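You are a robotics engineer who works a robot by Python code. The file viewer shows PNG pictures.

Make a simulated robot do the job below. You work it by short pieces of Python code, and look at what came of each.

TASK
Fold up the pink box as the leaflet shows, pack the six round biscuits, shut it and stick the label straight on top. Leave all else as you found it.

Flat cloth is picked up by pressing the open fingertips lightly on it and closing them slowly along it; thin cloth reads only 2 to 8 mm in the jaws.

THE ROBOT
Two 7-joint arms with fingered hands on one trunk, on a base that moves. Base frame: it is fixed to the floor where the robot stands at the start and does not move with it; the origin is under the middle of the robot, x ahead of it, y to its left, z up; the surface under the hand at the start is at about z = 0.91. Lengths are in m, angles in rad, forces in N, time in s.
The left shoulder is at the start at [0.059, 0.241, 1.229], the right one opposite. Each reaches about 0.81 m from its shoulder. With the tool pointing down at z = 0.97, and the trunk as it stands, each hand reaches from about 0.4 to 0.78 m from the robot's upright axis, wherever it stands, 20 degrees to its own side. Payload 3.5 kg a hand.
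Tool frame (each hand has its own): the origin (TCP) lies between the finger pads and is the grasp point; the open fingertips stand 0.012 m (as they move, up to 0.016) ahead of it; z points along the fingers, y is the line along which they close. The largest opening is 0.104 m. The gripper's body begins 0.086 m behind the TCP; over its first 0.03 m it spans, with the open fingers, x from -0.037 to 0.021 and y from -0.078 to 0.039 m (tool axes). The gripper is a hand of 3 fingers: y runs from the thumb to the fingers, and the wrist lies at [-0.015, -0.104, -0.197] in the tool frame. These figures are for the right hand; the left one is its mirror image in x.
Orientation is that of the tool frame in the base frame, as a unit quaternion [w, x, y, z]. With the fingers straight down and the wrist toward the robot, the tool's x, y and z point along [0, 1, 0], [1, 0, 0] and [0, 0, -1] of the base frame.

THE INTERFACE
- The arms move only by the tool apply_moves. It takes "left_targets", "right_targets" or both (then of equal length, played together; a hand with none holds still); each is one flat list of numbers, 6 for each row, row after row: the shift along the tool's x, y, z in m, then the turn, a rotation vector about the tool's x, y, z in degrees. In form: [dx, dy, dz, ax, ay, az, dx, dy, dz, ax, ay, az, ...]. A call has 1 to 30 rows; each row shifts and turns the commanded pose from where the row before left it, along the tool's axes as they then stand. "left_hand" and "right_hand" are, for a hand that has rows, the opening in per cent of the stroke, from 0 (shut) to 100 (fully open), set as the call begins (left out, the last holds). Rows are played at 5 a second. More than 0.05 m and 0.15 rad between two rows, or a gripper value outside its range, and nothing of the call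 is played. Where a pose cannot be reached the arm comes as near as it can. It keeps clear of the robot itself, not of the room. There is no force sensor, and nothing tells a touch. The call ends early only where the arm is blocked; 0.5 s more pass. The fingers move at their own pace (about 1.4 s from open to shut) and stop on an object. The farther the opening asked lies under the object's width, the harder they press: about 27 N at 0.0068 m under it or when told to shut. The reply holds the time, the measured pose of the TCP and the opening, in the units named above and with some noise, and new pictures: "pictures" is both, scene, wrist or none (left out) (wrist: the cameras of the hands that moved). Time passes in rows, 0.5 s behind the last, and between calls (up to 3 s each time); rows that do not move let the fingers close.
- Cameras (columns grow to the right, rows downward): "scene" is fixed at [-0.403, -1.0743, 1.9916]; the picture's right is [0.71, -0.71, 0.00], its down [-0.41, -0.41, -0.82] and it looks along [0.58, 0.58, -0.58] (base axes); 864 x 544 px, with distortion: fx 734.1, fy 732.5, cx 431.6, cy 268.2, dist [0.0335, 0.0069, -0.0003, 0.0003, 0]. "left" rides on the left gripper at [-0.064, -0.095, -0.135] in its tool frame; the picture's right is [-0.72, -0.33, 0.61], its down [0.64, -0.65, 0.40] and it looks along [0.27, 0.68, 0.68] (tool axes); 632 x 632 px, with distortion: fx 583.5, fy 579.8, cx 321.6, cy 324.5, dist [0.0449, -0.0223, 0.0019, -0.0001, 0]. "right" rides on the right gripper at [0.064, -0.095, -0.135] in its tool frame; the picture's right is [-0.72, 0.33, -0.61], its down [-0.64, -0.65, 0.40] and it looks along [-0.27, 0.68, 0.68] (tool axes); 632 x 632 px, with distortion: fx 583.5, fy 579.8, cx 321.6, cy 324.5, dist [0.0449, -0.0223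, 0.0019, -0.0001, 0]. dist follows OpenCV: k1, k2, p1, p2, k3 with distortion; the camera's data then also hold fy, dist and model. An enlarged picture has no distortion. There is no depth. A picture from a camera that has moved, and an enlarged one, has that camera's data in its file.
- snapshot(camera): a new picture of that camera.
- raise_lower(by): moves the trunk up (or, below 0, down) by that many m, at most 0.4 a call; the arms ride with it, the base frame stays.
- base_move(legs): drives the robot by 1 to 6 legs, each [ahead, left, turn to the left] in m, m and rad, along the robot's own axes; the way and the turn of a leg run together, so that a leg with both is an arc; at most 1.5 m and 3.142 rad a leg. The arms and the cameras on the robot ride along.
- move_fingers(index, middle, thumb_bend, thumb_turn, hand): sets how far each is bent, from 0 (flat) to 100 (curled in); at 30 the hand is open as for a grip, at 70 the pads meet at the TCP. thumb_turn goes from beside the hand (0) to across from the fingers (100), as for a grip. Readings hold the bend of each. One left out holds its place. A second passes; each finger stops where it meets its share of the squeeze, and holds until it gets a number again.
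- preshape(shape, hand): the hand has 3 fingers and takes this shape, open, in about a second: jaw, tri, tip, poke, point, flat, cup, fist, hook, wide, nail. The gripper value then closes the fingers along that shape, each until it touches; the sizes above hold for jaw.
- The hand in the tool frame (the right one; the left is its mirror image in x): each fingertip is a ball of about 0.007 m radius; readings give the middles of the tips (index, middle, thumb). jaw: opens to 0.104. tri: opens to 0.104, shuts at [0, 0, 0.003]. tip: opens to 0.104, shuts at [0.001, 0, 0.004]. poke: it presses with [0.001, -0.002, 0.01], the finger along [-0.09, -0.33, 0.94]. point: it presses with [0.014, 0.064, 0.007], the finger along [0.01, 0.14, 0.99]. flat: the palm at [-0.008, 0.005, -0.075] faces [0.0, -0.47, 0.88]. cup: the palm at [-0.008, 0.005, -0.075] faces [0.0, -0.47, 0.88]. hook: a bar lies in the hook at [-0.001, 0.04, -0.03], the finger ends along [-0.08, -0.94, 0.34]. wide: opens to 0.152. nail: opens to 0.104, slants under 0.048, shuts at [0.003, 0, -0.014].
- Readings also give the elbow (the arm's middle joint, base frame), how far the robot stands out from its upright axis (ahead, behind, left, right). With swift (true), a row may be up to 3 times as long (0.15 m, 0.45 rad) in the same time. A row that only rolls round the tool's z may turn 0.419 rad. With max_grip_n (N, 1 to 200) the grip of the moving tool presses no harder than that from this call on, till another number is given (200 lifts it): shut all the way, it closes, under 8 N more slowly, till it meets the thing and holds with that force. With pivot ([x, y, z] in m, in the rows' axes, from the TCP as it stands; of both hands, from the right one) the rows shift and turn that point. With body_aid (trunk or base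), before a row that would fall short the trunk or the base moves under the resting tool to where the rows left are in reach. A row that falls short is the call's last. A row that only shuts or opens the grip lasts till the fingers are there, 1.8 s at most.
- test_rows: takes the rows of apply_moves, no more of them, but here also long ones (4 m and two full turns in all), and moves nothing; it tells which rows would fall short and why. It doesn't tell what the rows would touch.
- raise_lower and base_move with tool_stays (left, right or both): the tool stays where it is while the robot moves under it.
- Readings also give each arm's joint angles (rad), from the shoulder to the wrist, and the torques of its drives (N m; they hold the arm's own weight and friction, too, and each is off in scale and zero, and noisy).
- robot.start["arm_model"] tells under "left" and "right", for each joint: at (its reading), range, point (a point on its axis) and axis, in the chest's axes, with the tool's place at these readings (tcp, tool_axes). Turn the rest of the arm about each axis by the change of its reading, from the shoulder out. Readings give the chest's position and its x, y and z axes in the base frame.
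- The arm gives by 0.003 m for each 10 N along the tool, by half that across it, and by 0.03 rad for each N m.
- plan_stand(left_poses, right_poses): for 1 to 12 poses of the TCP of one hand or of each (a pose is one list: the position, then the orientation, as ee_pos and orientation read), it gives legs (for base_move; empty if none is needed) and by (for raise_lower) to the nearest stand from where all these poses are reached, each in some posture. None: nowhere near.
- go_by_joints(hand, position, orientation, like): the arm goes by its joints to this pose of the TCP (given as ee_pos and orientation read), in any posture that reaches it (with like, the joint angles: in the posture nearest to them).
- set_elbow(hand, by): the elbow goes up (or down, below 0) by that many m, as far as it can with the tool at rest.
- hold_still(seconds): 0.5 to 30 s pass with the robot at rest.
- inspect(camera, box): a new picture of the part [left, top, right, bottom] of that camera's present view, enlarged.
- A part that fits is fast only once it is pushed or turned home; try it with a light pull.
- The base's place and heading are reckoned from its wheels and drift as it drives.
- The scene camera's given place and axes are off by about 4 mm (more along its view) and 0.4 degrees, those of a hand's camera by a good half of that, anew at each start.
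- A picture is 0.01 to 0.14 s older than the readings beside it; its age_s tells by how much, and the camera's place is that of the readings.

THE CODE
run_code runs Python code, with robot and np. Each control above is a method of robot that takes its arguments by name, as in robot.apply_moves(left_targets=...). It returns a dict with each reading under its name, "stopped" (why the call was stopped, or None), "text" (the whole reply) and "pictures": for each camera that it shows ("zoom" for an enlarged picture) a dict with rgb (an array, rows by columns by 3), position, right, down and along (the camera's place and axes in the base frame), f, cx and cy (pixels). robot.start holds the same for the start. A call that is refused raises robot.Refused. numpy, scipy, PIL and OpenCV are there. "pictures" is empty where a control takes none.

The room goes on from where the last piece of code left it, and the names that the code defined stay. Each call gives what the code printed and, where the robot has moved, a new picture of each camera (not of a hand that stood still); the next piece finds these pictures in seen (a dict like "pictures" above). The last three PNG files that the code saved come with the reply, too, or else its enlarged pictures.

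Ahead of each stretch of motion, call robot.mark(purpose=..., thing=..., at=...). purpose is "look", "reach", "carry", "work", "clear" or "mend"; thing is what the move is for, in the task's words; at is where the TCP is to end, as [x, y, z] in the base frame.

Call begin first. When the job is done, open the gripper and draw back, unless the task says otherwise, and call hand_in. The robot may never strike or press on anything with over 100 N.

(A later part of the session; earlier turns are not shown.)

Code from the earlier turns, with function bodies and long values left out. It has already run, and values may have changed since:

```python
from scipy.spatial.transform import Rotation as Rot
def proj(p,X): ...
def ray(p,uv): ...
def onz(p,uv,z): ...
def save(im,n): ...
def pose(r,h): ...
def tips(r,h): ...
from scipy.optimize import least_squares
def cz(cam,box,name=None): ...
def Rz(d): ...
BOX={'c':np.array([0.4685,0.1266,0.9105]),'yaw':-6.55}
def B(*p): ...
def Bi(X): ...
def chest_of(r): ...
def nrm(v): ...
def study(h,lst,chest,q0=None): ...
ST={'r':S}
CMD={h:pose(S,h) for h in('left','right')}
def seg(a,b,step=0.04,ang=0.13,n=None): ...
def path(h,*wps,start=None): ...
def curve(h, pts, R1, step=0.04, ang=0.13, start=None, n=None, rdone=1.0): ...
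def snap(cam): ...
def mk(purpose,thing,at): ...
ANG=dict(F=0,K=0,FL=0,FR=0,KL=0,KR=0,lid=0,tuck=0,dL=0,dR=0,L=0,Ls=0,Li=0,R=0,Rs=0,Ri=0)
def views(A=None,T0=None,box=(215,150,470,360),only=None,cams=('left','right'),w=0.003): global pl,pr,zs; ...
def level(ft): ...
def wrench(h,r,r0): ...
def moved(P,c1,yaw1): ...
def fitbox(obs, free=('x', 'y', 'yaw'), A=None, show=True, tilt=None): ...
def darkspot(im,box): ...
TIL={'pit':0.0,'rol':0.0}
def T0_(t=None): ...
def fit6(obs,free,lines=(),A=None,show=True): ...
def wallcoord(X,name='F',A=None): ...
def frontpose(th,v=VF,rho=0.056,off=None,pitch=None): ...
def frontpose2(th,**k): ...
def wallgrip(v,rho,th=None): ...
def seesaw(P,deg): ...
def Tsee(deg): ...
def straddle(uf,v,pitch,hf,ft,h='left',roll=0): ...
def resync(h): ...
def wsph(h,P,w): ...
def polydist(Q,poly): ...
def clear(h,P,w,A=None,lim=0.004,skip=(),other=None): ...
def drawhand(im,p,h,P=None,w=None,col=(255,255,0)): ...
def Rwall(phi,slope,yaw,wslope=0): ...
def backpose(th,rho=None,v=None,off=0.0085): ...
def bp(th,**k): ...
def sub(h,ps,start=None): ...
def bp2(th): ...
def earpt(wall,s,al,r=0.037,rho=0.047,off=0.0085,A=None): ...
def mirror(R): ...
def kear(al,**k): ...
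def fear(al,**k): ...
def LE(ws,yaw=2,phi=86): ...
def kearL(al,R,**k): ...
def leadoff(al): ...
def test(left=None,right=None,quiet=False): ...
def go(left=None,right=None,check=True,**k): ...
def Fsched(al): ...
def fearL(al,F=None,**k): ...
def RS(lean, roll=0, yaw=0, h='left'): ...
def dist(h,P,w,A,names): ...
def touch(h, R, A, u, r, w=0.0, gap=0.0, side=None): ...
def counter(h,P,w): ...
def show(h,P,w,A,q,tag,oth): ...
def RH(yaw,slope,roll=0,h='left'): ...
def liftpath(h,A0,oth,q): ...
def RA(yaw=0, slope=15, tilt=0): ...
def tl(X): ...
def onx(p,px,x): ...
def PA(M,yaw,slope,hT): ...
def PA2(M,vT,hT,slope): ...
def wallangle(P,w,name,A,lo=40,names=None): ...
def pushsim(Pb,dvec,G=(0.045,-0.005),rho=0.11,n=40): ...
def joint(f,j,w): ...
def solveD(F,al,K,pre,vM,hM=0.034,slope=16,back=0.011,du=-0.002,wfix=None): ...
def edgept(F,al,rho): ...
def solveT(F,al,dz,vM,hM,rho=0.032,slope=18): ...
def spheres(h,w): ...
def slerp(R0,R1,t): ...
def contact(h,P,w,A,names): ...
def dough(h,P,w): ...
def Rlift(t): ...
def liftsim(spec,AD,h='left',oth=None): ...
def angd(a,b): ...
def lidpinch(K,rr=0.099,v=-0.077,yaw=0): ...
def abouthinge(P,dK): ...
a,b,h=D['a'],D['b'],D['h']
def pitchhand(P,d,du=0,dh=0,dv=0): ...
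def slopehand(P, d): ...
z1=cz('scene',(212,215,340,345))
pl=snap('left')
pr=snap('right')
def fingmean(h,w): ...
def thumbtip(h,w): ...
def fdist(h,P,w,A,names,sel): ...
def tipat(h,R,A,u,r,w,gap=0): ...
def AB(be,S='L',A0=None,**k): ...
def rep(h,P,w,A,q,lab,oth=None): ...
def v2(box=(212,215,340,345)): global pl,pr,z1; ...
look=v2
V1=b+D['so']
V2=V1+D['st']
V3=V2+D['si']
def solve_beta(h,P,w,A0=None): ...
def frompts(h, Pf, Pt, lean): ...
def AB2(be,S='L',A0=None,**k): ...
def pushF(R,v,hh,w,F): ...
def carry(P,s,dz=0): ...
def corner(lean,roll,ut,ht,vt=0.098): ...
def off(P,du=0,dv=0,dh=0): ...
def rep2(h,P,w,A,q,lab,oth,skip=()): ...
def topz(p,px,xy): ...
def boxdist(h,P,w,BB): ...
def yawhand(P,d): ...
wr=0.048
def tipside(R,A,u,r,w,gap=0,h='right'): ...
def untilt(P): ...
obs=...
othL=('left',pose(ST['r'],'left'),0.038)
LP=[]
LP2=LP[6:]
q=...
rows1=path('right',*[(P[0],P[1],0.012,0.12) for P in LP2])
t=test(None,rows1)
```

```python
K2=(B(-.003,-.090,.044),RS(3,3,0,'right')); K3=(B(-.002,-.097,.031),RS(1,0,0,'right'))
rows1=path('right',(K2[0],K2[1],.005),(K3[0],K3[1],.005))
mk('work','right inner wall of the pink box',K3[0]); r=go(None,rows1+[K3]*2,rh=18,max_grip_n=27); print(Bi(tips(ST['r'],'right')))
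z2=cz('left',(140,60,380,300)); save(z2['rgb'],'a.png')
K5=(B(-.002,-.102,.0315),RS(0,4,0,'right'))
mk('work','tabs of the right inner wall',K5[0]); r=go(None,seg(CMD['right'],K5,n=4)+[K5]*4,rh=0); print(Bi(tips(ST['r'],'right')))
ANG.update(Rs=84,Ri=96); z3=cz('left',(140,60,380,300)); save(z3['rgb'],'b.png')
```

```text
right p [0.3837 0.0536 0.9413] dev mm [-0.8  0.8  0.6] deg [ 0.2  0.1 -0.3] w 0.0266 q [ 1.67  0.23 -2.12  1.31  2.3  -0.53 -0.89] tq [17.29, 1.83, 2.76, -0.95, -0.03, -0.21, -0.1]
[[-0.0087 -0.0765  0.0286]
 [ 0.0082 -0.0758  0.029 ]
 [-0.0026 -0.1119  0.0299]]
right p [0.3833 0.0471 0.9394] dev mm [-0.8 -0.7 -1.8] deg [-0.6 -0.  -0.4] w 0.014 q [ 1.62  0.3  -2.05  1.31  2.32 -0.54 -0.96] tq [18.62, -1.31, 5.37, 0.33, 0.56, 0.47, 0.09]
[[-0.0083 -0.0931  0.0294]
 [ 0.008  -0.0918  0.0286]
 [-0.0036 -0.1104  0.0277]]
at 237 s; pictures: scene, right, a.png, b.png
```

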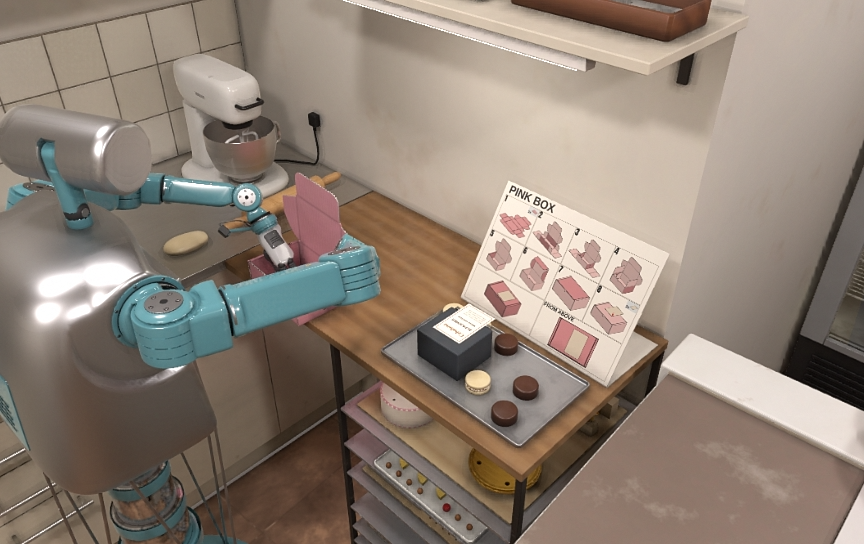

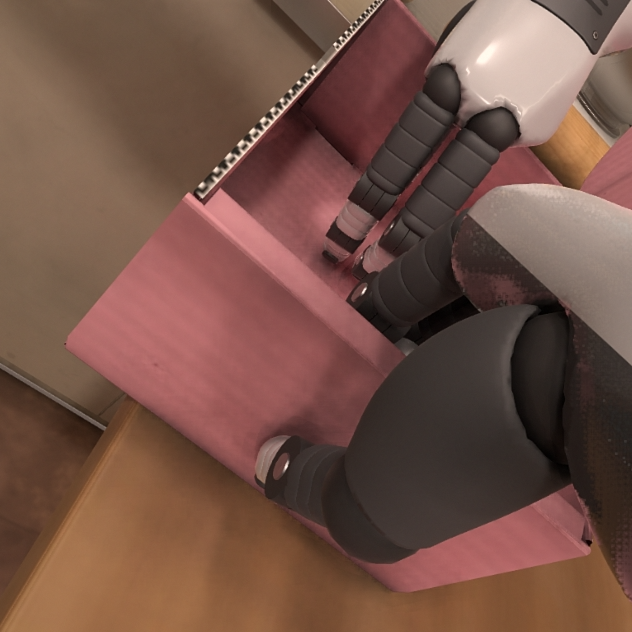

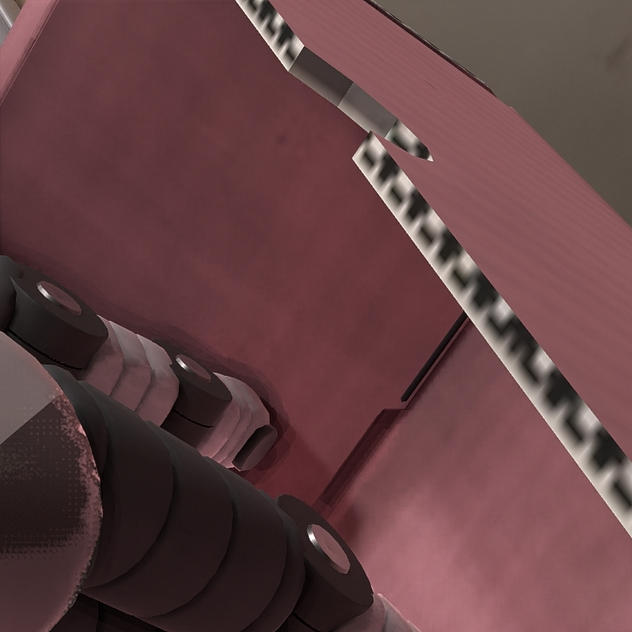

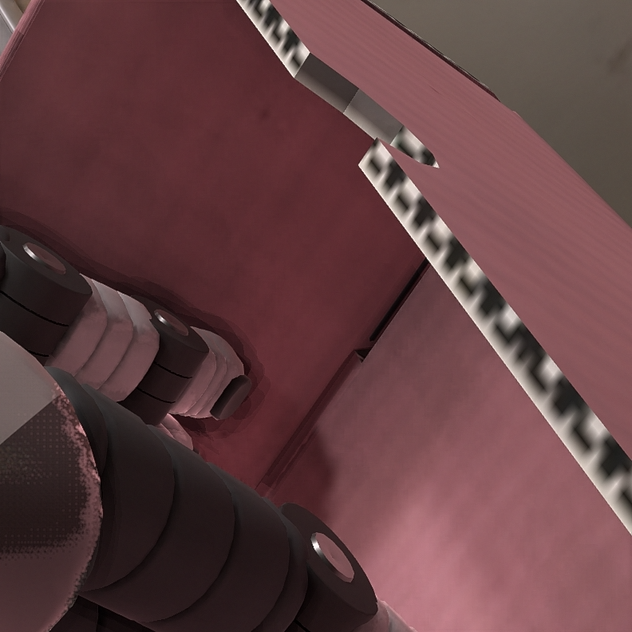

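```python
z2=cz('left',(215,130,321,236)); save(z2['rgb'],'a.png')
K6=(B(-.002,-.102,.028),RS(0,-4,0,'right'))
mk('work','tabs of the right inner wall',K6[0]); r=go(None,[K5]+seg(K5,K6,n=3)+[K6],rh=0,max_grip_n=7); print(Bi(tips(ST['r'],'right')))
z3=cz('left',(215,130,321,236)); save(z3['rgb'],'b.png')
```

```text
right p [0.385  0.0478 0.9395] dev mm [0.9 0.  1.8] deg [-0.  -0.4 -0.4] w 0.0139 q [ 1.69  0.2  -2.15  1.28  2.27 -0.57 -0.82] tq [16.62, -1.55, 4.0, -1.02, 0.19, 0.34, -0.03]
[[-0.0079 -0.091   0.0261]
 [ 0.0101 -0.0902  0.026 ]
 [-0.0012 -0.1127  0.0293]]
at 238 s; pictures: scene, right, a.png, b.png
```

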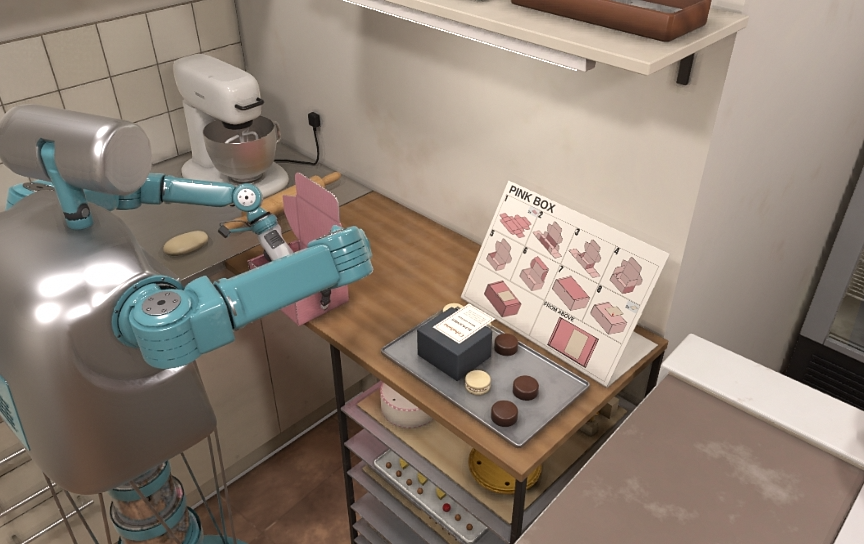

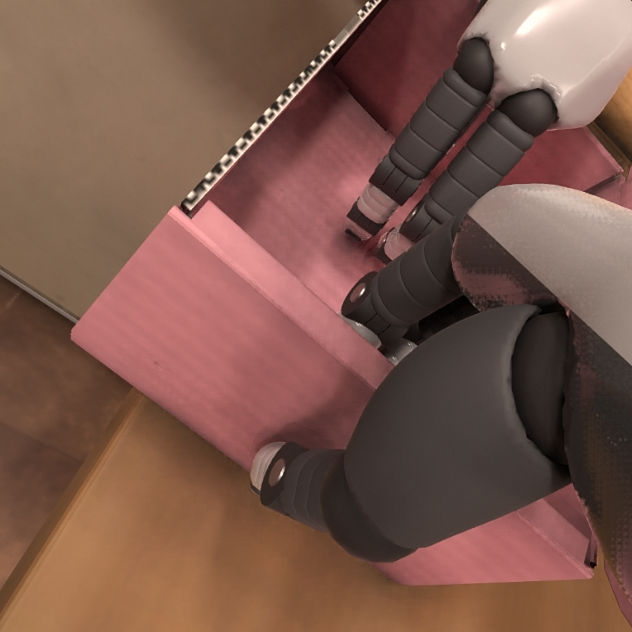

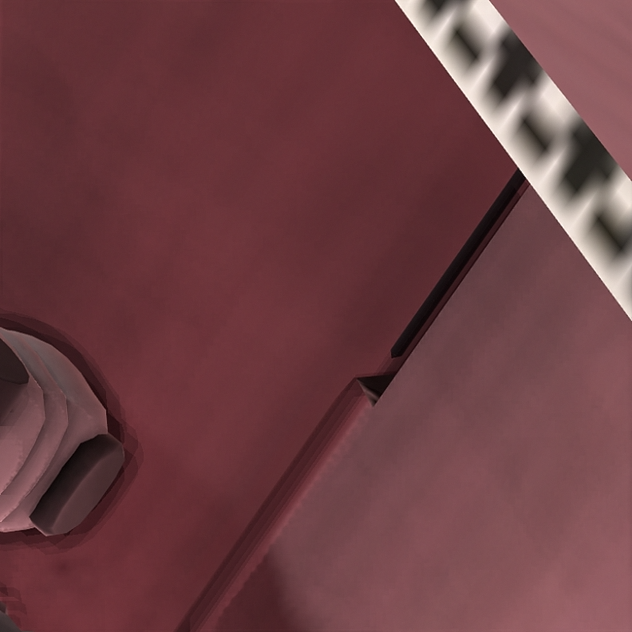

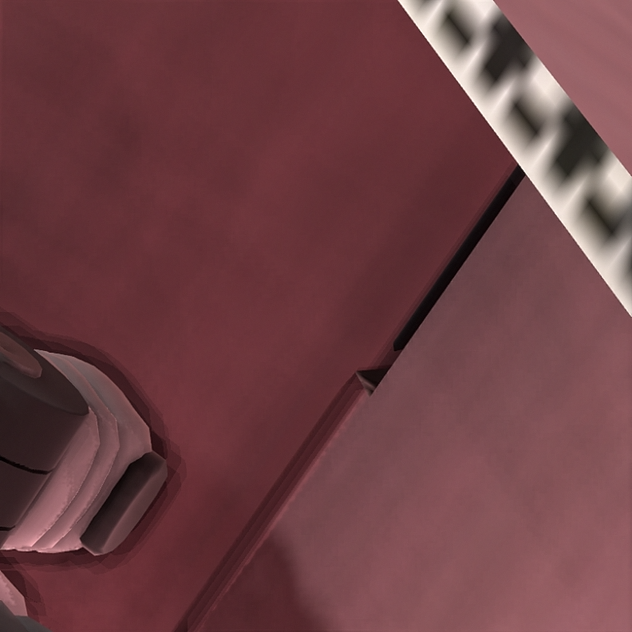

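```python
ANG.update(R=90,Rs=84,Ri=96,FR=90,KR=90)
old=dict(c=BOX['c'].copy(),yaw=BOX['yaw']); newc=np.array([0.448,0.058,0.9097]); newy=-1.0
Lup=off(CMD['left'],-.002,0,.085); Lw=(np.array([0.30,0.33,1.06]),RS(15,10,-25))
rowsL=seg(CMD['left'],Lup,.032)+curve('left',[Lup[0]+[-.01,.03,.05],Lw[0]],Lw[1],0.03,start=Lup)
ss=[0,0,0,.06,.18,.34,.5,.66,.82,.94,1]
R0_=off(CMD['right'],0,0,.002)
rowsR=[carry(R0_,s) for s in ss]
print(len(rowsL),len(rowsR))
for i,P in enumerate(rowsL):
    s=ss[min(i,len(ss)-1)]; BOX['c']=old['c']+(newc-old['c'])*s; print(np.round(P[0],3),clear('left',P,.038,ANG,0.012))
BOX['c']=old['c'].copy(); t=test(rowsL,rowsR)
```

```text
10 11
[0.392 0.19  0.949] Ls/tIP 10; Li/tIP 10
[0.392 0.19  0.978] 
[0.391 0.19  1.006] 
[0.384 0.206 1.025] 
[0.372 0.225 1.038] 
[0.359 0.246 1.047] 
[0.345 0.267 1.052] 
[0.33  0.288 1.056] 
[0.315 0.309 1.059] 
[0.3  0.33 1.06] 
11 every row is in reach
at 238 s; pictures: scene
```

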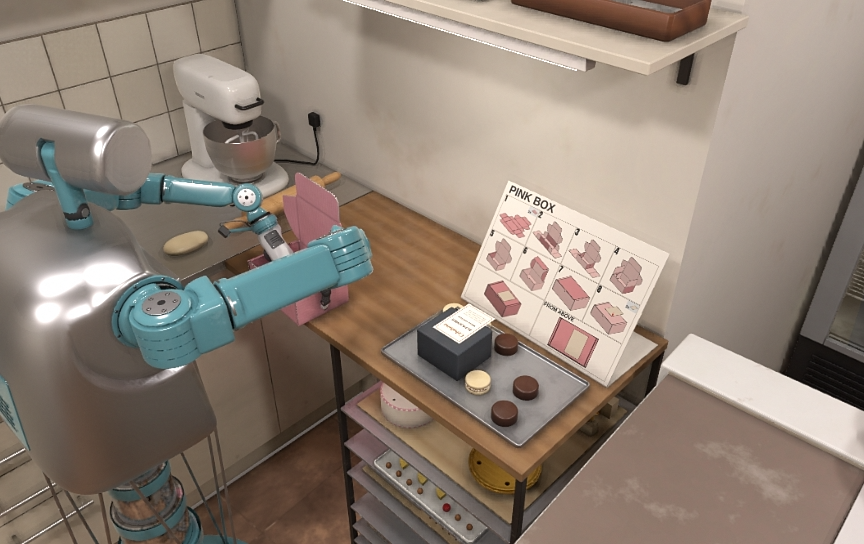

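```python
mk('carry','pink box',rowsR[-1][0]); r=go(rowsL,rowsR,lh=35,rh=0,max_grip_n=15)
BOX['c']=newc.copy(); BOX['yaw']=newy; look((270,215,440,355))
```

```text
left p [0.2984 0.332  1.0591] dev mm [-1.6  2.  -0.9] deg [0.1 0.2 0.1] w 0.0376 q [ 1.18  1.53 -1.27  2.14  1.87 -0.66 -0.87] tq [6.69, 3.4, 5.74, 0.86, 0.25, 0.57, 0.08]
right p [ 0.4439 -0.0419  0.9389] dev mm [-0.3  2.  -0.8] deg [-0.  -0.3 -0.5] w 0.0099 q [ 1.54  0.32 -1.92  0.97  2.28 -0.9  -1.19] tq [20.32, 0.91, 3.52, -0.63, 0.32, 0.1, 0.09]
at 242 s; pictures: scene, right, left, a.png, b.png, c.png
```

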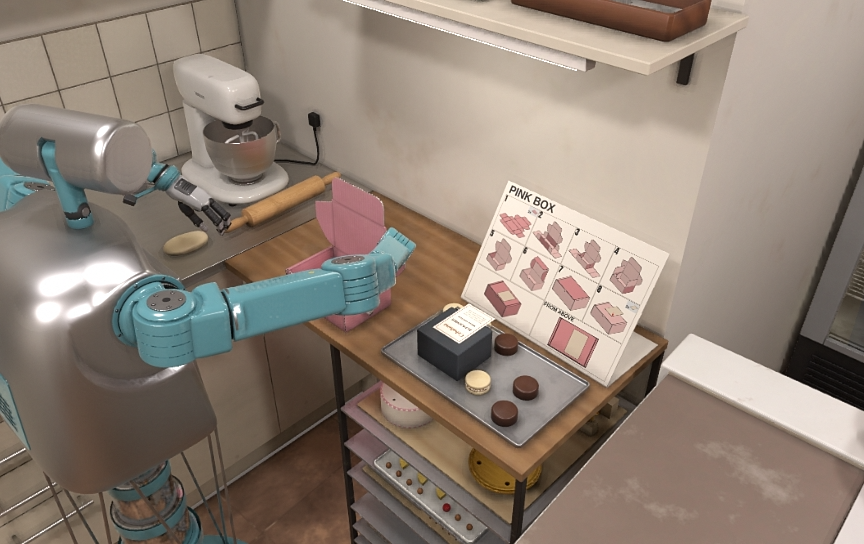

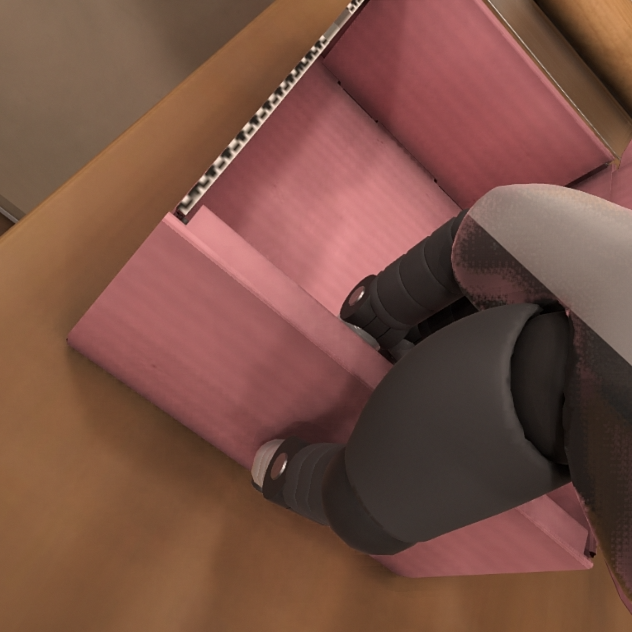

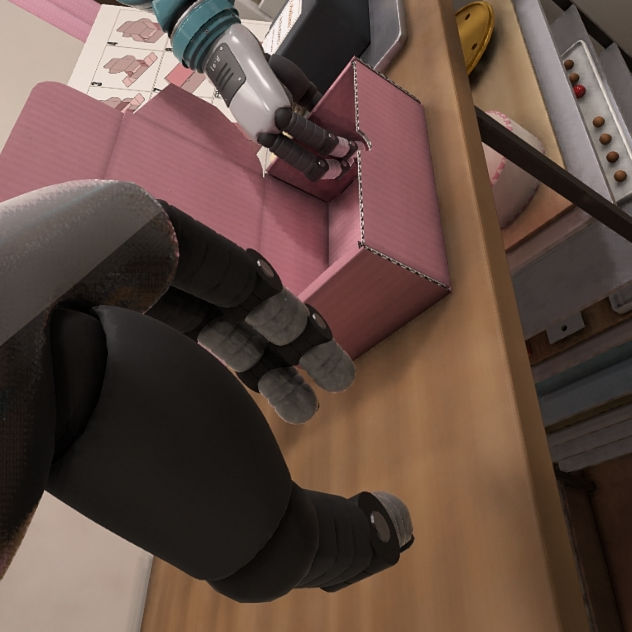

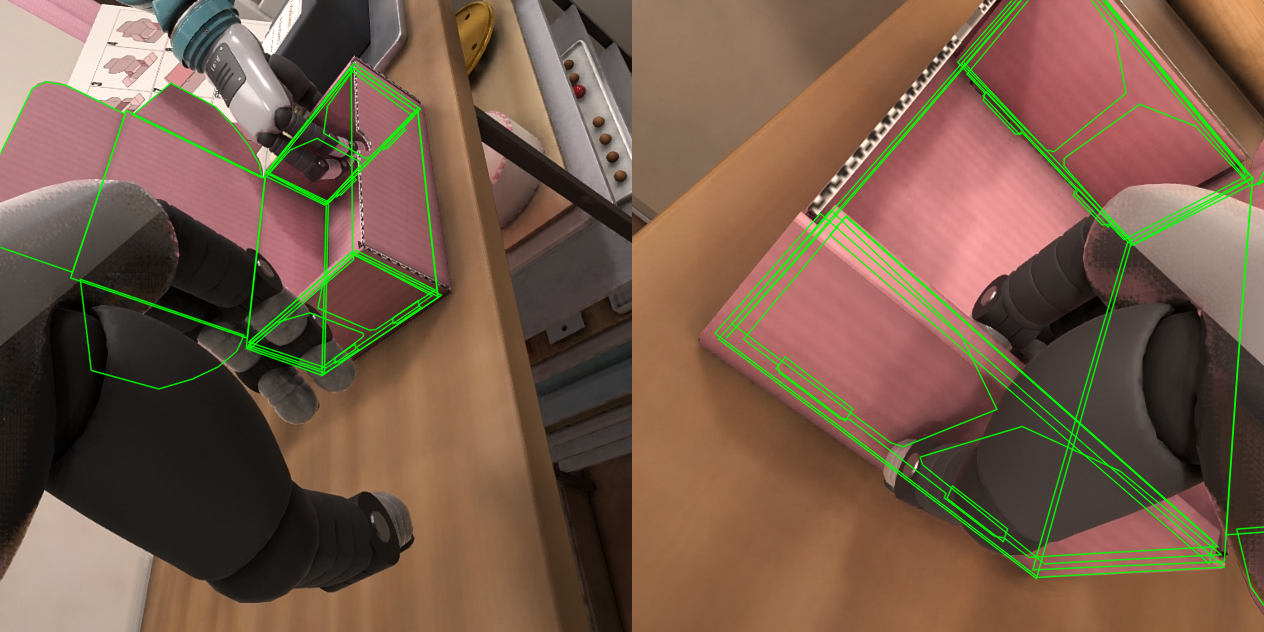

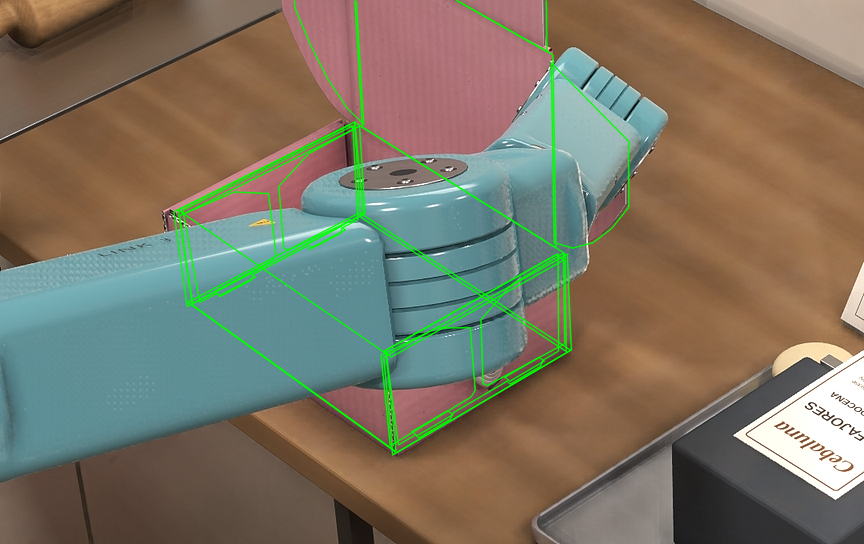

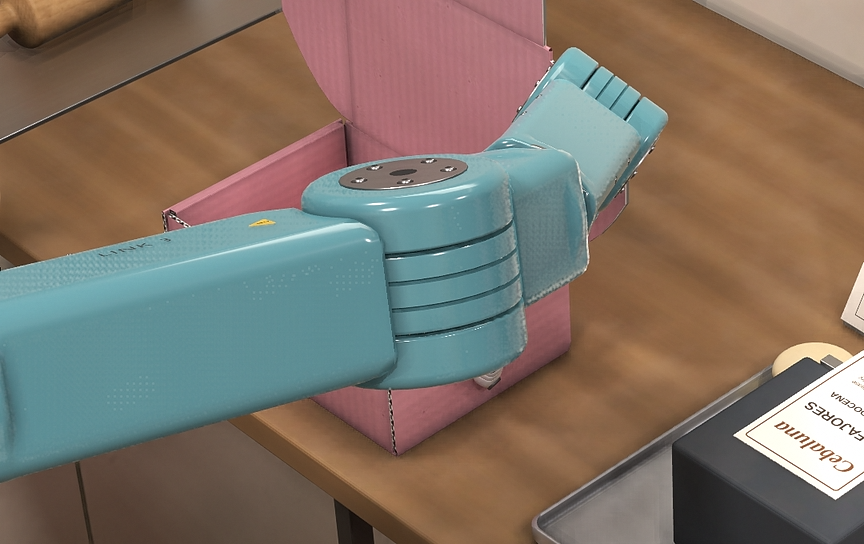

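```python
obs=[(z1,'base',(-a,-.1025,.0015),(397,453)),(z1,'base',(a,-.1025,.0015),(569,350)),(z1,'L',(-.0703,V1,0),(163,212)),(z1,'Ls',(.066,V2,0),(345,121)),
(pl,'L',(-.0703,V1,0),(363,250)),(pl,'L',(-.0703,b,0),(449,291)),(pl,'F',(-a-h,-.1,.0015),(356,59)),(pl,'base',(-a,-.1,.0015),(422,104)),(pl,'dR',(.247,-.1555,.003),(170,83)),
(pr,'R',(-.0703,-V1,0),(170,213)),(pr,'R',(-.0703,-b,0),(69,341)),(pr,'R',(.0703,-V1,0),(592,565)),(pr,'R',(.0703,-b,0),(405,576))]
ANG.update(fit6(obs,['x','y','yaw','F','K']))
zb1=cz('scene',(430,285,540,360)); save(zb1['rgb'],'a.png'); zb2=cz('scene',(450,360,560,435)); save(zb2['rgb'],'b.png')
```

```text
c [0.4442 0.0586 0.9097] yaw 0.35 {'pit': 0.0, 'rol': 0.0} {'F': 86.6, 'K': 88.5} res mm [2.  1.8 1.4 3.6 0.8 1.2 0.2 4.1 0.5 1.4 0.4 1.  1. ]
at 242 s; pictures: a.png, b.png
```

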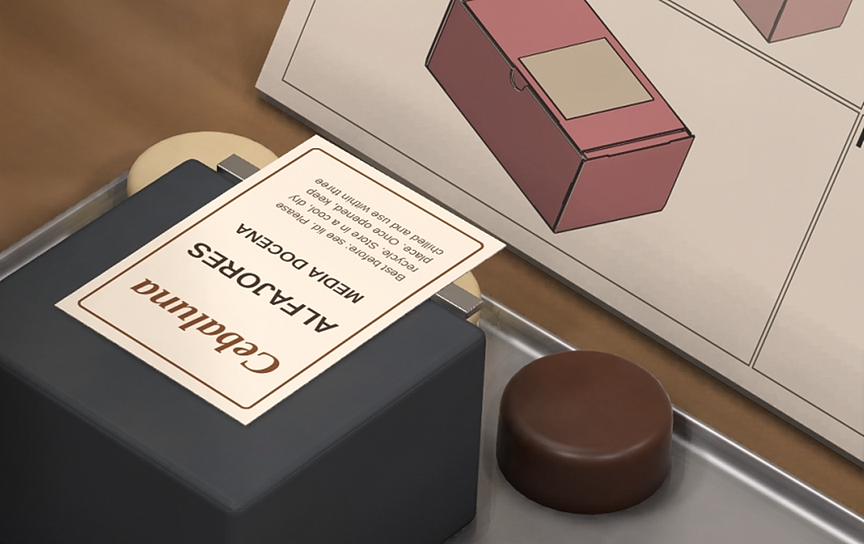

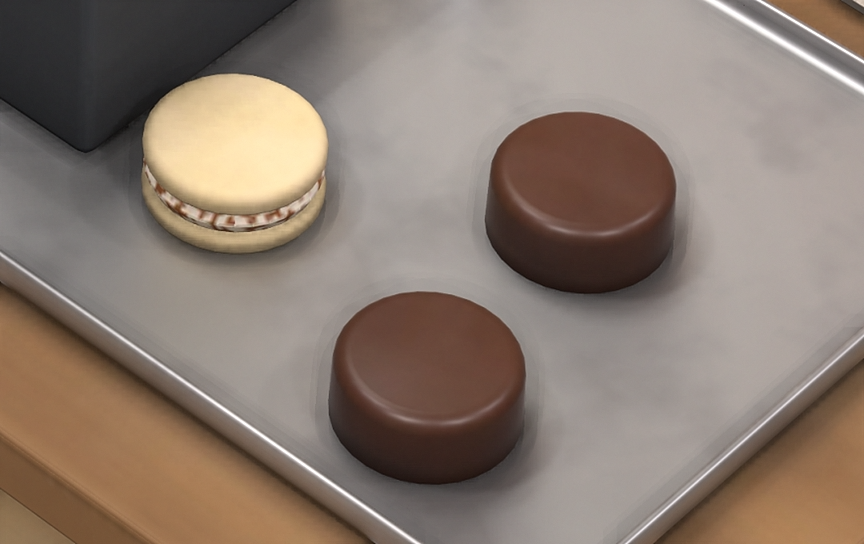

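```python
import cv2
ZT=0.9125
def bisc_pts(c,R,H,e=0.003,zt=ZT):
    t=np.linspace(0,2*np.pi,120); out=[]
    for ang in np.linspace(0,np.pi/2,4):
        rr=R-e+e*np.cos(ang); out.append(np.c_[c[0]+rr*np.cos(t),c[1]+rr*np.sin(t),np.full(120,zt+H-e+e*np.sin(ang))])
    for ang in (0,np.pi/4,np.pi/2):
        rr=R-.0015+.0015*np.cos(ang); out.append(np.c_[c[0]+rr*np.cos(t),c[1]+rr*np.sin(t),np.full(120,zt+.0015-.0015*np.sin(ang))])
    return np.vstack(out)
def sil_res(p,px,c,R,H,zt=ZT):
    hull=cv2.convexHull(np.array(proj(p,bisc_pts(c,R,H,zt=zt)),np.float32)); return [cv2.pointPolygonTest(hull,(float(x),float(y)),True) for x,y in px]
SIL={'A':(zb1,[(497,440),(673,415),(582,350),(583,514),(520,490),(650,492),(520,372),(650,374)]),
'B':(zb2,[(486,222),(676,195),(580,112),(585,293),(510,270),(655,268),(512,135),(650,136)]),
'C':(zb2,[(329,405),(525,375),(425,292),(430,483),(355,458),(503,458),(355,317),(500,320)]),
'D':(zb2,[(143,150),(328,150),(233,73),(238,252),(165,226),(308,226),(168,96),(305,100)]),
'E':(zb1,[(127,190),(135,163),(160,141),(205,131),(245,139),(274,155)]),
'F':(zb1,[(468,274),(478,287),(482,302),(480,316)])}
BIS={}
for k,(p,px) in SIL.items():
    c0=onz(p,np.mean(px,0),0.925)[:2]
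    if k in 'ABCD':
        s_=least_squares(lambda x:sil_res(p,px,x[:2]/1000,x[2]/1000,x[3]/1000),np.r_[c0*1000,27,25],diff_step=1e-4); x=s_.x/1000
    else:
        c0=np.array([0.59,-0.18]) if k=='E' else np.array([0.585,-0.29])
        s_=least_squares(lambda x:sil_res(p,px,x[:2]/1000,*BIS['D'][2:]),c0*1000,diff_step=1e-4); x=np.r_[s_.x/1000,BIS['D'][2:]]
    BIS[k]=x; print(k,np.round(x,4),np.round(s_.fun,1))
print('leaflet',onz(zb1,(257,92),.91),onz(zb1,(864,468),.91),'tray far rim',onz(zb1,(675,408),.922),onz(zb1,(490,300),.922),onz(zb2,(864,100),.922),'front rim',onz(zb2,(0,255),.922),onz(zb2,(410,540),.922),'right rim',onz(zb2,(630,540),.922),onz(zb2,(864,345),.922))
```

```text
A [ 0.5859 -0.3388  0.0259  0.0217] [-0.9 -0.6 -1.4 -1.4  0.4  1.6  1.9  0. ]
B [ 0.5095 -0.4529  0.0259  0.0226] [-0.4 -0.4 -0.6  1.3 -2.3  1.1  2.3 -1.3]
C [ 0.4251 -0.4667  0.026   0.0219] [-0.5  0.2 -1.   0.9 -1.1 -0.1  1.6 -0.3]
D [ 0.4542 -0.3721  0.026   0.0215] [-0.7 -0.1 -1.6 -0.4  0.3  0.3  1.5  0.6]
E [ 0.5865 -0.1831  0.026   0.0215] [ 0.2  0.9 -0.9 -0.9  0.9  0.5]
F [ 0.5849 -0.2641  0.026   0.0215] [ 0.6 -0.7 -0.7  0.9]
leaflet [ 0.6538 -0.143   0.91  ] [ 0.6437 -0.4014  0.91  ] tray far rim [ 0.6141 -0.351   0.922 ] [ 0.614  -0.2774  0.922 ] [ 0.6001 -0.4848  0.922 ] front rim [ 0.3816 -0.3488  0.922 ] [ 0.3808 -0.4976  0.922 ] right rim [ 0.421  -0.5391  0.922 ] [ 0.5211 -0.5418  0.922 ]
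at 242 s; pictures: none, as the robot has not moved
```

```python
sc=snap('scene'); o,d=ray(sc,(509,181)); TLf=o+d*((-0.1425-o[1])/d[1]); print('leaflet top',TLf)
print({k:v for k,v in ST['r'].items() if 'stand' in k or 'ahead' in k or 'chest' in k or 'base' in k})
print([k for k in ST['r'].keys()])
L0=np.array([0.6538,-0.143,0.91]); L1=np.array([0.6437,-0.4014,0.91]); nL=nrm(np.cross(L1-L0,TLf-L0)); nL=nL if nL[0]<0 else -nL; print(nL)
OBS={'disp':np.array([[0.435,-0.333,0.9],[0.543,-0.214,0.984]]),'plate':np.array([[0.54,-0.327,0.975],[0.553,-0.219,0.985]]),'label':np.array([[0.4648,-0.3105,0.982],[0.5785,-0.233,0.9855]]),
'rimfar':np.array([[0.607,-0.54,0.9],[0.618,-0.15,0.924]]),'rimL':np.array([[0.38,-0.156,0.9],[0.618,-0.146,0.924]]),'rimF':np.array([[0.377,-0.54,0.9],[0.388,-0.15,0.924]]),'rimR':np.array([[0.38,-0.546,0.9],[0.618,-0.535,0.924]])}
def sdist(X,r_,left=(),skip=()):
    out={}
    for k,BB in OBS.items():
        if k not in skip: out[k]=np.linalg.norm(np.maximum(np.maximum(BB[0]-X,X-BB[1]),0),axis=1)-r_
    d=(X-L0)@nL; d=np.hypot(np.maximum(d,0),np.maximum(X[:,1]+0.143,0)+np.maximum(X[:,2]-TLf[2],0)); out['leaflet']=d-r_
    for k in left:
        c=BIS[k]; out['b'+k]=np.hypot(np.maximum(np.hypot(X[:,0]-c[0],X[:,1]-c[1])-0.026,0),np.maximum(X[:,2]-ZT-0.022,0))-r_
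    return out
def scl(P,w,left=(),lim=0.008,h='right',skip=()):
    n,X,r_=wsph(h,P,w); o=sdist(X,r_,left,skip); m=min(v.min() for v in o.values())
    return m,'; '.join('%s/%s %.0f'%(k,n[v.argmin()],v.min()*1000) for k,v in o.items() if v.min()<lim)
def RW(lean,roll,yaw,h='right'):
    y0=BOX['yaw']; BOX['yaw']=0; R=RS(lean,roll,yaw,h); BOX['yaw']=y0; return R
def grasp(c,R,hz=0.0125,dx=0):
    # biscuit centre between the pads
    return (np.array([c[0]+dx,c[1],ZT+hz])-R@np.array([-0.0012,0,0.003]),R)
res=[]
for yaw in range(-50,41,10):
  for lean in range(-24,9,4):
    for roll in(-5,0,5):
      for dx in(0,.004):
        P=grasp(BIS['F'],RW(lean,roll,yaw),0.0145,dx); m,s=scl(P,.066,(),0.012); res.append((round(m*1000,1),yaw,lean,roll,dx,s,np.round(P[0]+P[1]@[-.015,-.104,-.197],3)))
res.sort(key=lambda x:-x[0])
for x in res[:14]: print(x)
```

```text
leaflet top [ 0.8129 -0.1425  1.1655]
{'stands out': [0.616, 0.24, 0.605, 0.383], 'chest position': [-0.0835, 0.0398, 1.2809], 'chest axes': [[0.9971, 0.001, -0.0756], [-0.001, 1.0, 0.0], [0.0756, 0.0001, 0.9971]]}
['stopped', 'text', 'clock', 'left_ee_pos', 'left_orientation', 'left_grip_width', 'left_shape', 'left_bend', 'left_fingertips', 'left_joint angles', 'left_joint torques', 'left_elbow', 'right_ee_pos', 'right_orientation', 'right_grip_width', 'right_shape', 'right_bend', 'right_fingertips', 'right_joint angles', 'right_joint torques', 'right_elbow', "left joints allow a turn about the tool's z of", "right joints allow a turn about the tool's z of", 'trunk travel left (down, up)', 'robot x, y, heading', 'stands out', 'chest position', 'chest axes', 'pictures']
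[-0.8484  0.0332  0.5284]
(np.float64(7.2), 10, -24, -5, 0, 'label/iPIP 7; rimfar/mDIP 8', array([ 0.693, -0.335,  1.112]))
(np.float64(5.8), 10, -20, -5, 0.004, 'label/iPIP 7; rimfar/mDIP 6', array([ 0.684, -0.336,  1.119]))
(np.float64(5.4), 0, -24, 5, 0, 'label/iPIP 8; rimfar/mtip 5', array([ 0.679, -0.383,  1.094]))
(np.float64(4.9), 10, -24, 0, 0.004, 'label/iPIP 8; rimfar/ttip 5; leaflet/wrist 5', array([ 0.7  , -0.35 ,  1.104]))
(np.float64(4.8), 10, -24, -5, 0.004, 'label/iPIP 10; rimfar/mDIP 5', array([ 0.697, -0.335,  1.112]))
(np.float64(4.3), 10, -24, 0, 0, 'label/iPIP 4; rimfar/ttip 9; leaflet/wrist 8', array([ 0.696, -0.35 ,  1.104]))
(np.float64(4.2), 0, -20, 5, 0, 'label/iPIP 4; rimfar/mtip 6', array([ 0.666, -0.384,  1.1  ]))
(np.float64(4.2), 10, -20, 0, 0.004, 'label/iPIP 4; rimfar/ttip 6', array([ 0.687, -0.352,  1.11 ]))
(np.float64(4.1), 0, -20, 0, 0, 'label/iPIP 6; rimfar/mtip 4', array([ 0.666, -0.368,  1.11 ]))
(np.float64(3.7), 10, -20, -5, 0, 'label/iPIP 4; rimfar/mDIP 9', array([ 0.68 , -0.336,  1.119]))
(np.float64(3.4), 0, -24, 0, 0, 'label/iPIP 9; rimfar/mtip 3', array([ 0.679, -0.368,  1.104]))
(np.float64(3.1), 10, -16, -5, 0.004, 'label/iPIP 3; rimfar/mtip 6', array([ 0.671, -0.338,  1.124]))
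(np.float64(3.0), 0, -16, 0, 0, 'label/iPIP 3; rimfar/mtip 5', array([ 0.653, -0.368,  1.115]))
(np.float64(2.8), 0, -16, -5, 0, 'label/iPIP 5; rimfar/mtip 3', array([ 0.653, -0.351,  1.124]))
at 242 s; pictures: none, as the robot has not moved
```

```python
def q4(R): x,y,z,w=Rot.from_matrix(R).as_quat(); return [float(w),float(x),float(y),float(z)]
def p7(P): return [float(x) for x in P[0]]+q4(P[1])
GF=grasp(BIS['F'],RW(-21,-4,10),0.0145,.002)
res=[]
for yaw in range(-10,46,5):
  for lean in range(-20,5,4):
    for roll in(-8,-4,0):
      for dx in(0,.003,.006):
        for dy in(0,.005,.01):
          R=RW(lean,roll,yaw); P=grasp(BIS['F'],R,0.015,dx); P=(P[0]+dy*R[:,1]*[1,1,0],R)
          m1,s1=scl(P,.062+2*dy,(),0.012); m2,s2=scl(P,.05,(),0.012); wrx=(P[0]+P[1]@[-.015,-.104,-.197])
          if min(m1,m2)>0.002: res.append((round(float(min(m1,m2))*1000,1),yaw,lean,roll,dx,dy,s1,s2,np.round(wrx,3)))
res.sort(key=lambda x:-(x[0]-60*x[-1][0]))
for x in res[:12]: print(x)
poses=[p7(GF),p7(grasp(BIS['A'],RW(0,0,-10))),p7(grasp(BIS['E'],RW(0,0,-10))),p7(grasp(BIS['C'],RW(0,0,-40))),p7((B(-.026,.04,.016),RS(0,0,-10,'right'))),p7((B(.022,0,.016),RS(0,0,-25,'right')))]
print(robot.plan_stand(right_poses=poses)['text']); print(ST['r']['trunk travel left (down, up)'],ST['r']['robot x, y, heading'])
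```

```text
(10.3, 15, -16, -8, 0, 0.01, 'label/iMCP 11; rimfar/ttip 10', 'label/iMCP 11', array([ 0.668, -0.311,  1.129]))
(9.9, 10, -16, -8, 0, 0.01, 'label/tMP 10', 'label/tMP 10; rimfar/mDIP 10', array([ 0.664, -0.318,  1.129]))
(10.3, 15, -20, -8, 0, 0.01, 'rimfar/ttip 10', '', array([ 0.681, -0.308,  1.123]))
(10.1, 10, -20, -4, 0, 0.01, 'label/iPIP 10; rimfar/ttip 11', 'label/iPIP 10; rimfar/mDIP 11', array([ 0.679, -0.33 ,  1.118]))
(8.3, 10, -12, -8, 0.003, 0.01, 'label/tMP 10; rimfar/mDIP 10', 'label/tMP 9; rimfar/mtip 8', array([ 0.654, -0.32 ,  1.133]))
(9.4, 10, -20, -8, 0, 0.01, 'rimfar/mDIP 11', 'rimfar/mDIP 9', array([ 0.677, -0.317,  1.123]))
(8.1, 15, -12, -8, 0.003, 0.01, 'label/iMCP 10; rimfar/ttip 8', 'label/iMCP 9; rimfar/ttip 10', array([ 0.658, -0.314,  1.133]))
(8.5, 10, -16, -4, 0.003, 0.01, 'label/iPIP 9; rimfar/ttip 8', 'label/iPIP 9; rimfar/mtip 8', array([ 0.669, -0.332,  1.123]))
(8.1, 10, -16, -4, 0, 0.01, 'label/iPIP 8; rimfar/ttip 11', 'label/iPIP 8; rimfar/mtip 11', array([ 0.666, -0.332,  1.123]))
(8.6, 10, -20, -8, 0, 0.005, 'label/iPIP 9; rimfar/mDIP 10', 'label/iPIP 9; rimfar/mDIP 9', array([ 0.678, -0.321,  1.123]))
(8.1, 15, -16, -8, 0.003, 0.01, 'label/iMCP 11; rimfar/ttip 8', 'label/iMCP 11; rimfar/ttip 10', array([ 0.671, -0.311,  1.129]))
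(7.1, 15, -12, -8, 0, 0.01, 'plate/iPIP 10; label/tMP 8; rimfar/ttip 10', 'plate/iPIP 10; label/tMP 7', array([ 0.655, -0.314,  1.133]))
legs: [[0.15, -0.075, 0.0], [0.0, 0.0, 0.262]]
by: -0.3
[-0.375, 0.379] [-0.1154, 0.0441, 0.001]
at 242 s; pictures: scene
```

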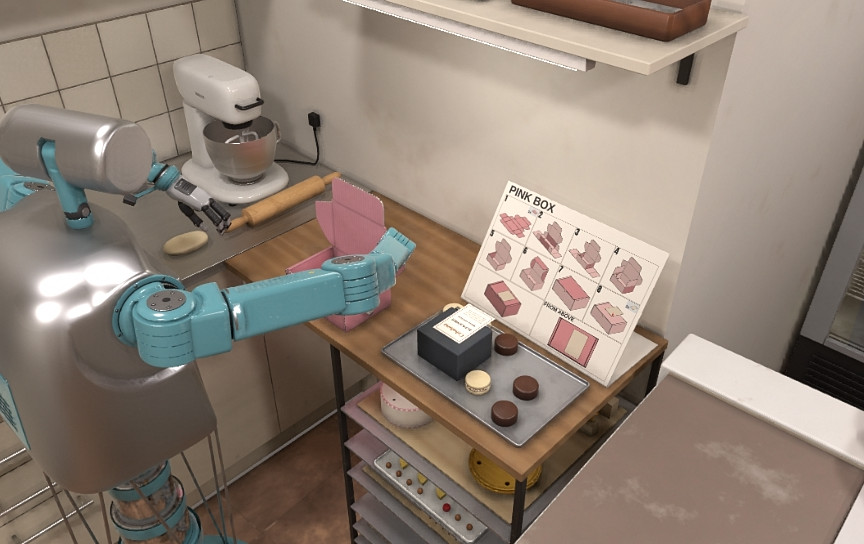

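```python
ch0=chest_of(ST['r'])
def chest_at(x,y,th=0):
    bx,by,_=ST['r']['robot x, y, heading']; Rr=Rz(th); return (np.array([x,y,0])+Rr@(ch0[0]-[bx,by,0]),Rr@ch0[1])
def gF(lean,roll,yaw,dx,dy):
    R=RW(lean,roll,yaw); P=grasp(BIS['F'],R,0.015,dx); return (P[0]+dy*R[:,1]*[1,1,0],R)
lst=[('C',*grasp(BIS['C'],RW(0,0,-35))),('B',*grasp(BIS['B'],RW(0,0,-35))),('A',*grasp(BIS['A'],RW(-5,0,-35))),('E',*grasp(BIS['E'],RW(0,0,0))),('F',*gF(-13,-6,10,.003,.012)),('Fup',gF(-13,-6,10,.003,.012)[0]+[0,.07,.07],RW(-13,-6,10)),
('fl',B(-.026,.038,.016),RS(0,0,-10,'right')),('fr',B(-.026,-.044,.016),RS(0,0,-10,'right')),('bk',B(.022,0,.016),RS(0,0,-25,'right'))]
for st_ in[(0.05,-0.09,0),(0.07,-0.08,0),(0.04,-0.09,10)]:
    print(st_); study('right',lst,chest_at(*st_),[1.0,.5,-1.2,1.5,1.4,-.9,-.7])
```

```text
(0.05, -0.09, 0)
C              err 0.000 0.00 margin 0.63 q [ 0.58  1.51 -0.99  1.89  1.91 -0.64 -0.92] elb [ 0.14 -0.63  1.25] wr [ 0.38 -0.56  1.13]
B              err 0.000 0.00 margin 0.91 q [ 0.65  1.18 -0.79  1.61  1.7  -0.93 -0.84] elb [ 0.19 -0.61  1.18] wr [ 0.46 -0.55  1.13]
A              err 0.000 0.00 margin 0.92 q [ 0.9   0.77 -0.87  1.36  1.49 -1.08 -0.64] elb [ 0.29 -0.53  1.14] wr [ 0.55 -0.44  1.12]
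E              err 0.000 0.00 margin 0.77 q [ 1.09  0.38 -1.04  1.11  1.54 -1.24 -1.08] elb [ 0.36 -0.42  1.14] wr [ 0.6  -0.29  1.13]
F              err 0.000 0.00 margin 0.43 q [ 1.28  0.2  -1.14  0.5   1.66 -1.58 -1.44] elb [ 0.39 -0.37  1.18] wr [ 0.66 -0.32  1.13]
Fup            err 0.000 0.00 margin 0.42 q [ 1.39  0.16 -1.21  0.66  1.75 -1.59 -1.2 ] elb [ 0.4  -0.35  1.21] wr [ 0.66 -0.25  1.2 ]
fl             err 0.000 0.00 margin 0.32 q [ 1.09 -0.08 -1.46  1.42  0.96 -0.98  0.05] elb [ 0.36 -0.28  1.12] wr [ 0.42 -0.01  1.12]
fr             err 0.000 0.00 margin 0.59 q [ 1.04  0.19 -1.4   1.7   0.96 -1.03  0.03] elb [ 0.35 -0.36  1.11] wr [ 0.42 -0.09  1.12]
bk             err 0.000 0.00 margin 0.42 q [ 1.06  0.01 -1.39  1.46  0.81 -1.03  0.26] elb [ 0.36 -0.31  1.12] wr [ 0.44 -0.04  1.12]
(0.07, -0.08, 0)
C              err 0.000 0.00 margin 0.59 q [ 0.59  1.58 -1.06  1.92  2.   -0.58 -1.01] elb [ 0.15 -0.63  1.27] wr [ 0.38 -0.56  1.13]
B              err 0.000 0.00 margin 0.85 q [ 0.61  1.26 -0.81  1.66  1.77 -0.87 -0.86] elb [ 0.2  -0.61  1.19] wr [ 0.46 -0.55  1.13]
A              err 0.000 0.00 margin 0.95 q [ 0.86  0.84 -0.87  1.45  1.51 -1.06 -0.62] elb [ 0.29 -0.54  1.14] wr [ 0.55 -0.44  1.12]
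E              err 0.000 0.00 margin 0.78 q [ 1.05  0.46 -1.05  1.25  1.54 -1.23 -1.02] elb [ 0.36 -0.44  1.13] wr [ 0.6  -0.29  1.13]
F              err 0.000 0.00 margin 0.47 q [ 1.24  0.36 -1.2   0.8   1.72 -1.54 -1.31] elb [ 0.39 -0.41  1.17] wr [ 0.66 -0.32  1.13]
Fup            err 0.000 0.00 margin 0.46 q [ 1.37  0.29 -1.26  0.91  1.8  -1.54 -1.09] elb [ 0.41 -0.38  1.21] wr [ 0.66 -0.25  1.2 ]
fl             err 0.000 0.00 margin 0.37 q [ 1.07 -0.03 -1.48  1.53  0.91 -1.    0.14] elb [ 0.38 -0.29  1.12] wr [ 0.42 -0.01  1.12]
fr             err 0.000 0.00 margin 0.63 q [ 1.02  0.23 -1.42  1.8   0.92 -1.05  0.09] elb [ 0.37 -0.37  1.11] wr [ 0.42 -0.09  1.12]
bk             err 0.000 0.00 margin 0.46 q [ 1.03  0.06 -1.39  1.57  0.76 -1.06  0.32] elb [ 0.37 -0.31  1.11] wr [ 0.44 -0.04  1.12]
(0.04, -0.09, 10)
C              err 0.000 0.00 margin 0.56 q [ 0.92  1.76 -1.52  1.95  2.21 -0.46 -1.17] elb [ 0.17 -0.62  1.3 ] wr [ 0.38 -0.56  1.13]
B              err 0.000 0.00 margin 0.81 q [ 0.77  1.52 -1.18  1.7   2.06 -0.63 -0.99] elb [ 0.22 -0.61  1.25] wr [ 0.46 -0.55  1.13]
A              err 0.000 0.00 margin 1.00 q [ 0.85  1.09 -0.98  1.51  1.67 -0.89 -0.6 ] elb [ 0.3  -0.55  1.18] wr [ 0.55 -0.44  1.12]
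E              err 0.000 0.00 margin 0.84 q [ 1.01  0.66 -1.02  1.33  1.59 -1.16 -0.98] elb [ 0.37 -0.45  1.14] wr [ 0.6  -0.29  1.13]
F              err 0.000 0.00 margin 0.50 q [ 1.18  0.58 -1.15  0.92  1.75 -1.51 -1.26] elb [ 0.4  -0.42  1.17] wr [ 0.66 -0.32  1.13]
Fup            err 0.000 0.00 margin 0.49 q [ 1.33  0.51 -1.21  1.02  1.81 -1.52 -1.04] elb [ 0.42 -0.4   1.2 ] wr [ 0.66 -0.25  1.2 ]
fl             err 0.000 0.00 margin 0.53 q [ 1.08  0.13 -1.42  1.58  0.89 -1.    0.2 ] elb [ 0.39 -0.29  1.12] wr [ 0.42 -0.01  1.12]
fr             err 0.000 0.00 margin 0.67 q [ 1.01  0.39 -1.36  1.84  0.9  -1.03  0.15] elb [ 0.38 -0.37  1.11] wr [ 0.42 -0.09  1.12]
bk             err 0.000 0.00 margin 0.62 q [ 1.02  0.22 -1.32  1.63  0.74 -1.07  0.37] elb [ 0.38 -0.32  1.11] wr [ 0.44 -0.04  1.12]
at 242 s; pictures: none, as the robot has not moved
```

```python
c0=CMD['right']; up=off(c0,-.004,0,.075); up=(up[0],RS(6,0,-4,'right'))
Pw=(np.array([0.43,-0.445,1.0]),RW(0,0,-45))
rowsR=[c0]*3+seg(c0,up,.038)+curve('right',[up[0]+[-.02,-.04,.07],np.array([0.39,-0.36,1.08]),Pw[0]],Pw[1],0.045,start=up)
for P in rowsR[3:]: print(np.round(P[0],3),clear('right',P,.07,ANG,0.012),scl(P,.07,'ABCDEF',0.03)[1])
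t=test(None,rowsR)
```

```text
[ 0.442 -0.044  0.977]  
[ 0.44  -0.044  1.015]  
[ 0.431 -0.076  1.041]  
[ 0.424 -0.116  1.054]  
[ 0.418 -0.159  1.061]  
[ 0.414 -0.201  1.064]  
[ 0.412 -0.244  1.063]  
[ 0.41  -0.287  1.059]  
[ 0.411 -0.33   1.051]  
[ 0.413 -0.371  1.04 ]  
[ 0.419 -0.411  1.024]  
[ 0.43  -0.445  1.   ]  
15 every row is in reach
at 242 s; pictures: scene
```

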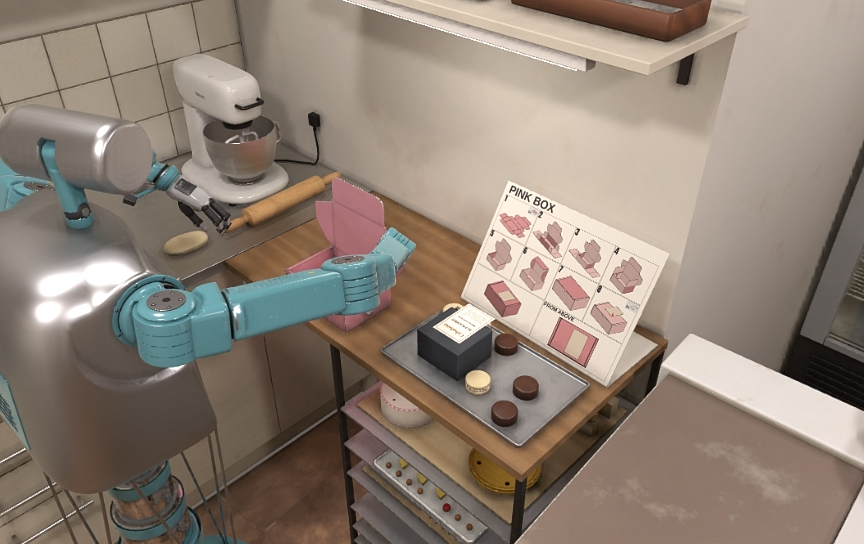

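```python
mk('clear','pink box',up[0]); r=go(None,rowsR[:5],rh=46,show=False); print(r['right_grip_width'])
mk('reach','biscuit',Pw[0]); r=go(None,rowsR[5:],rh=46); look((270,215,440,355))
```

```text
0.0665
right p [ 0.4263 -0.4438  1.0004] dev mm [-3.7  1.2  0.4] deg [-0.  -0.1 -0.2] w 0.0665 q [ 1.68  1.08 -1.98  0.94  2.46 -0.97 -1.25] tq [14.95, 0.0, 3.44, -1.03, 0.4, -0.04, 0.03]
at 247 s; pictures: scene, right, a.png, b.png, c.png
```

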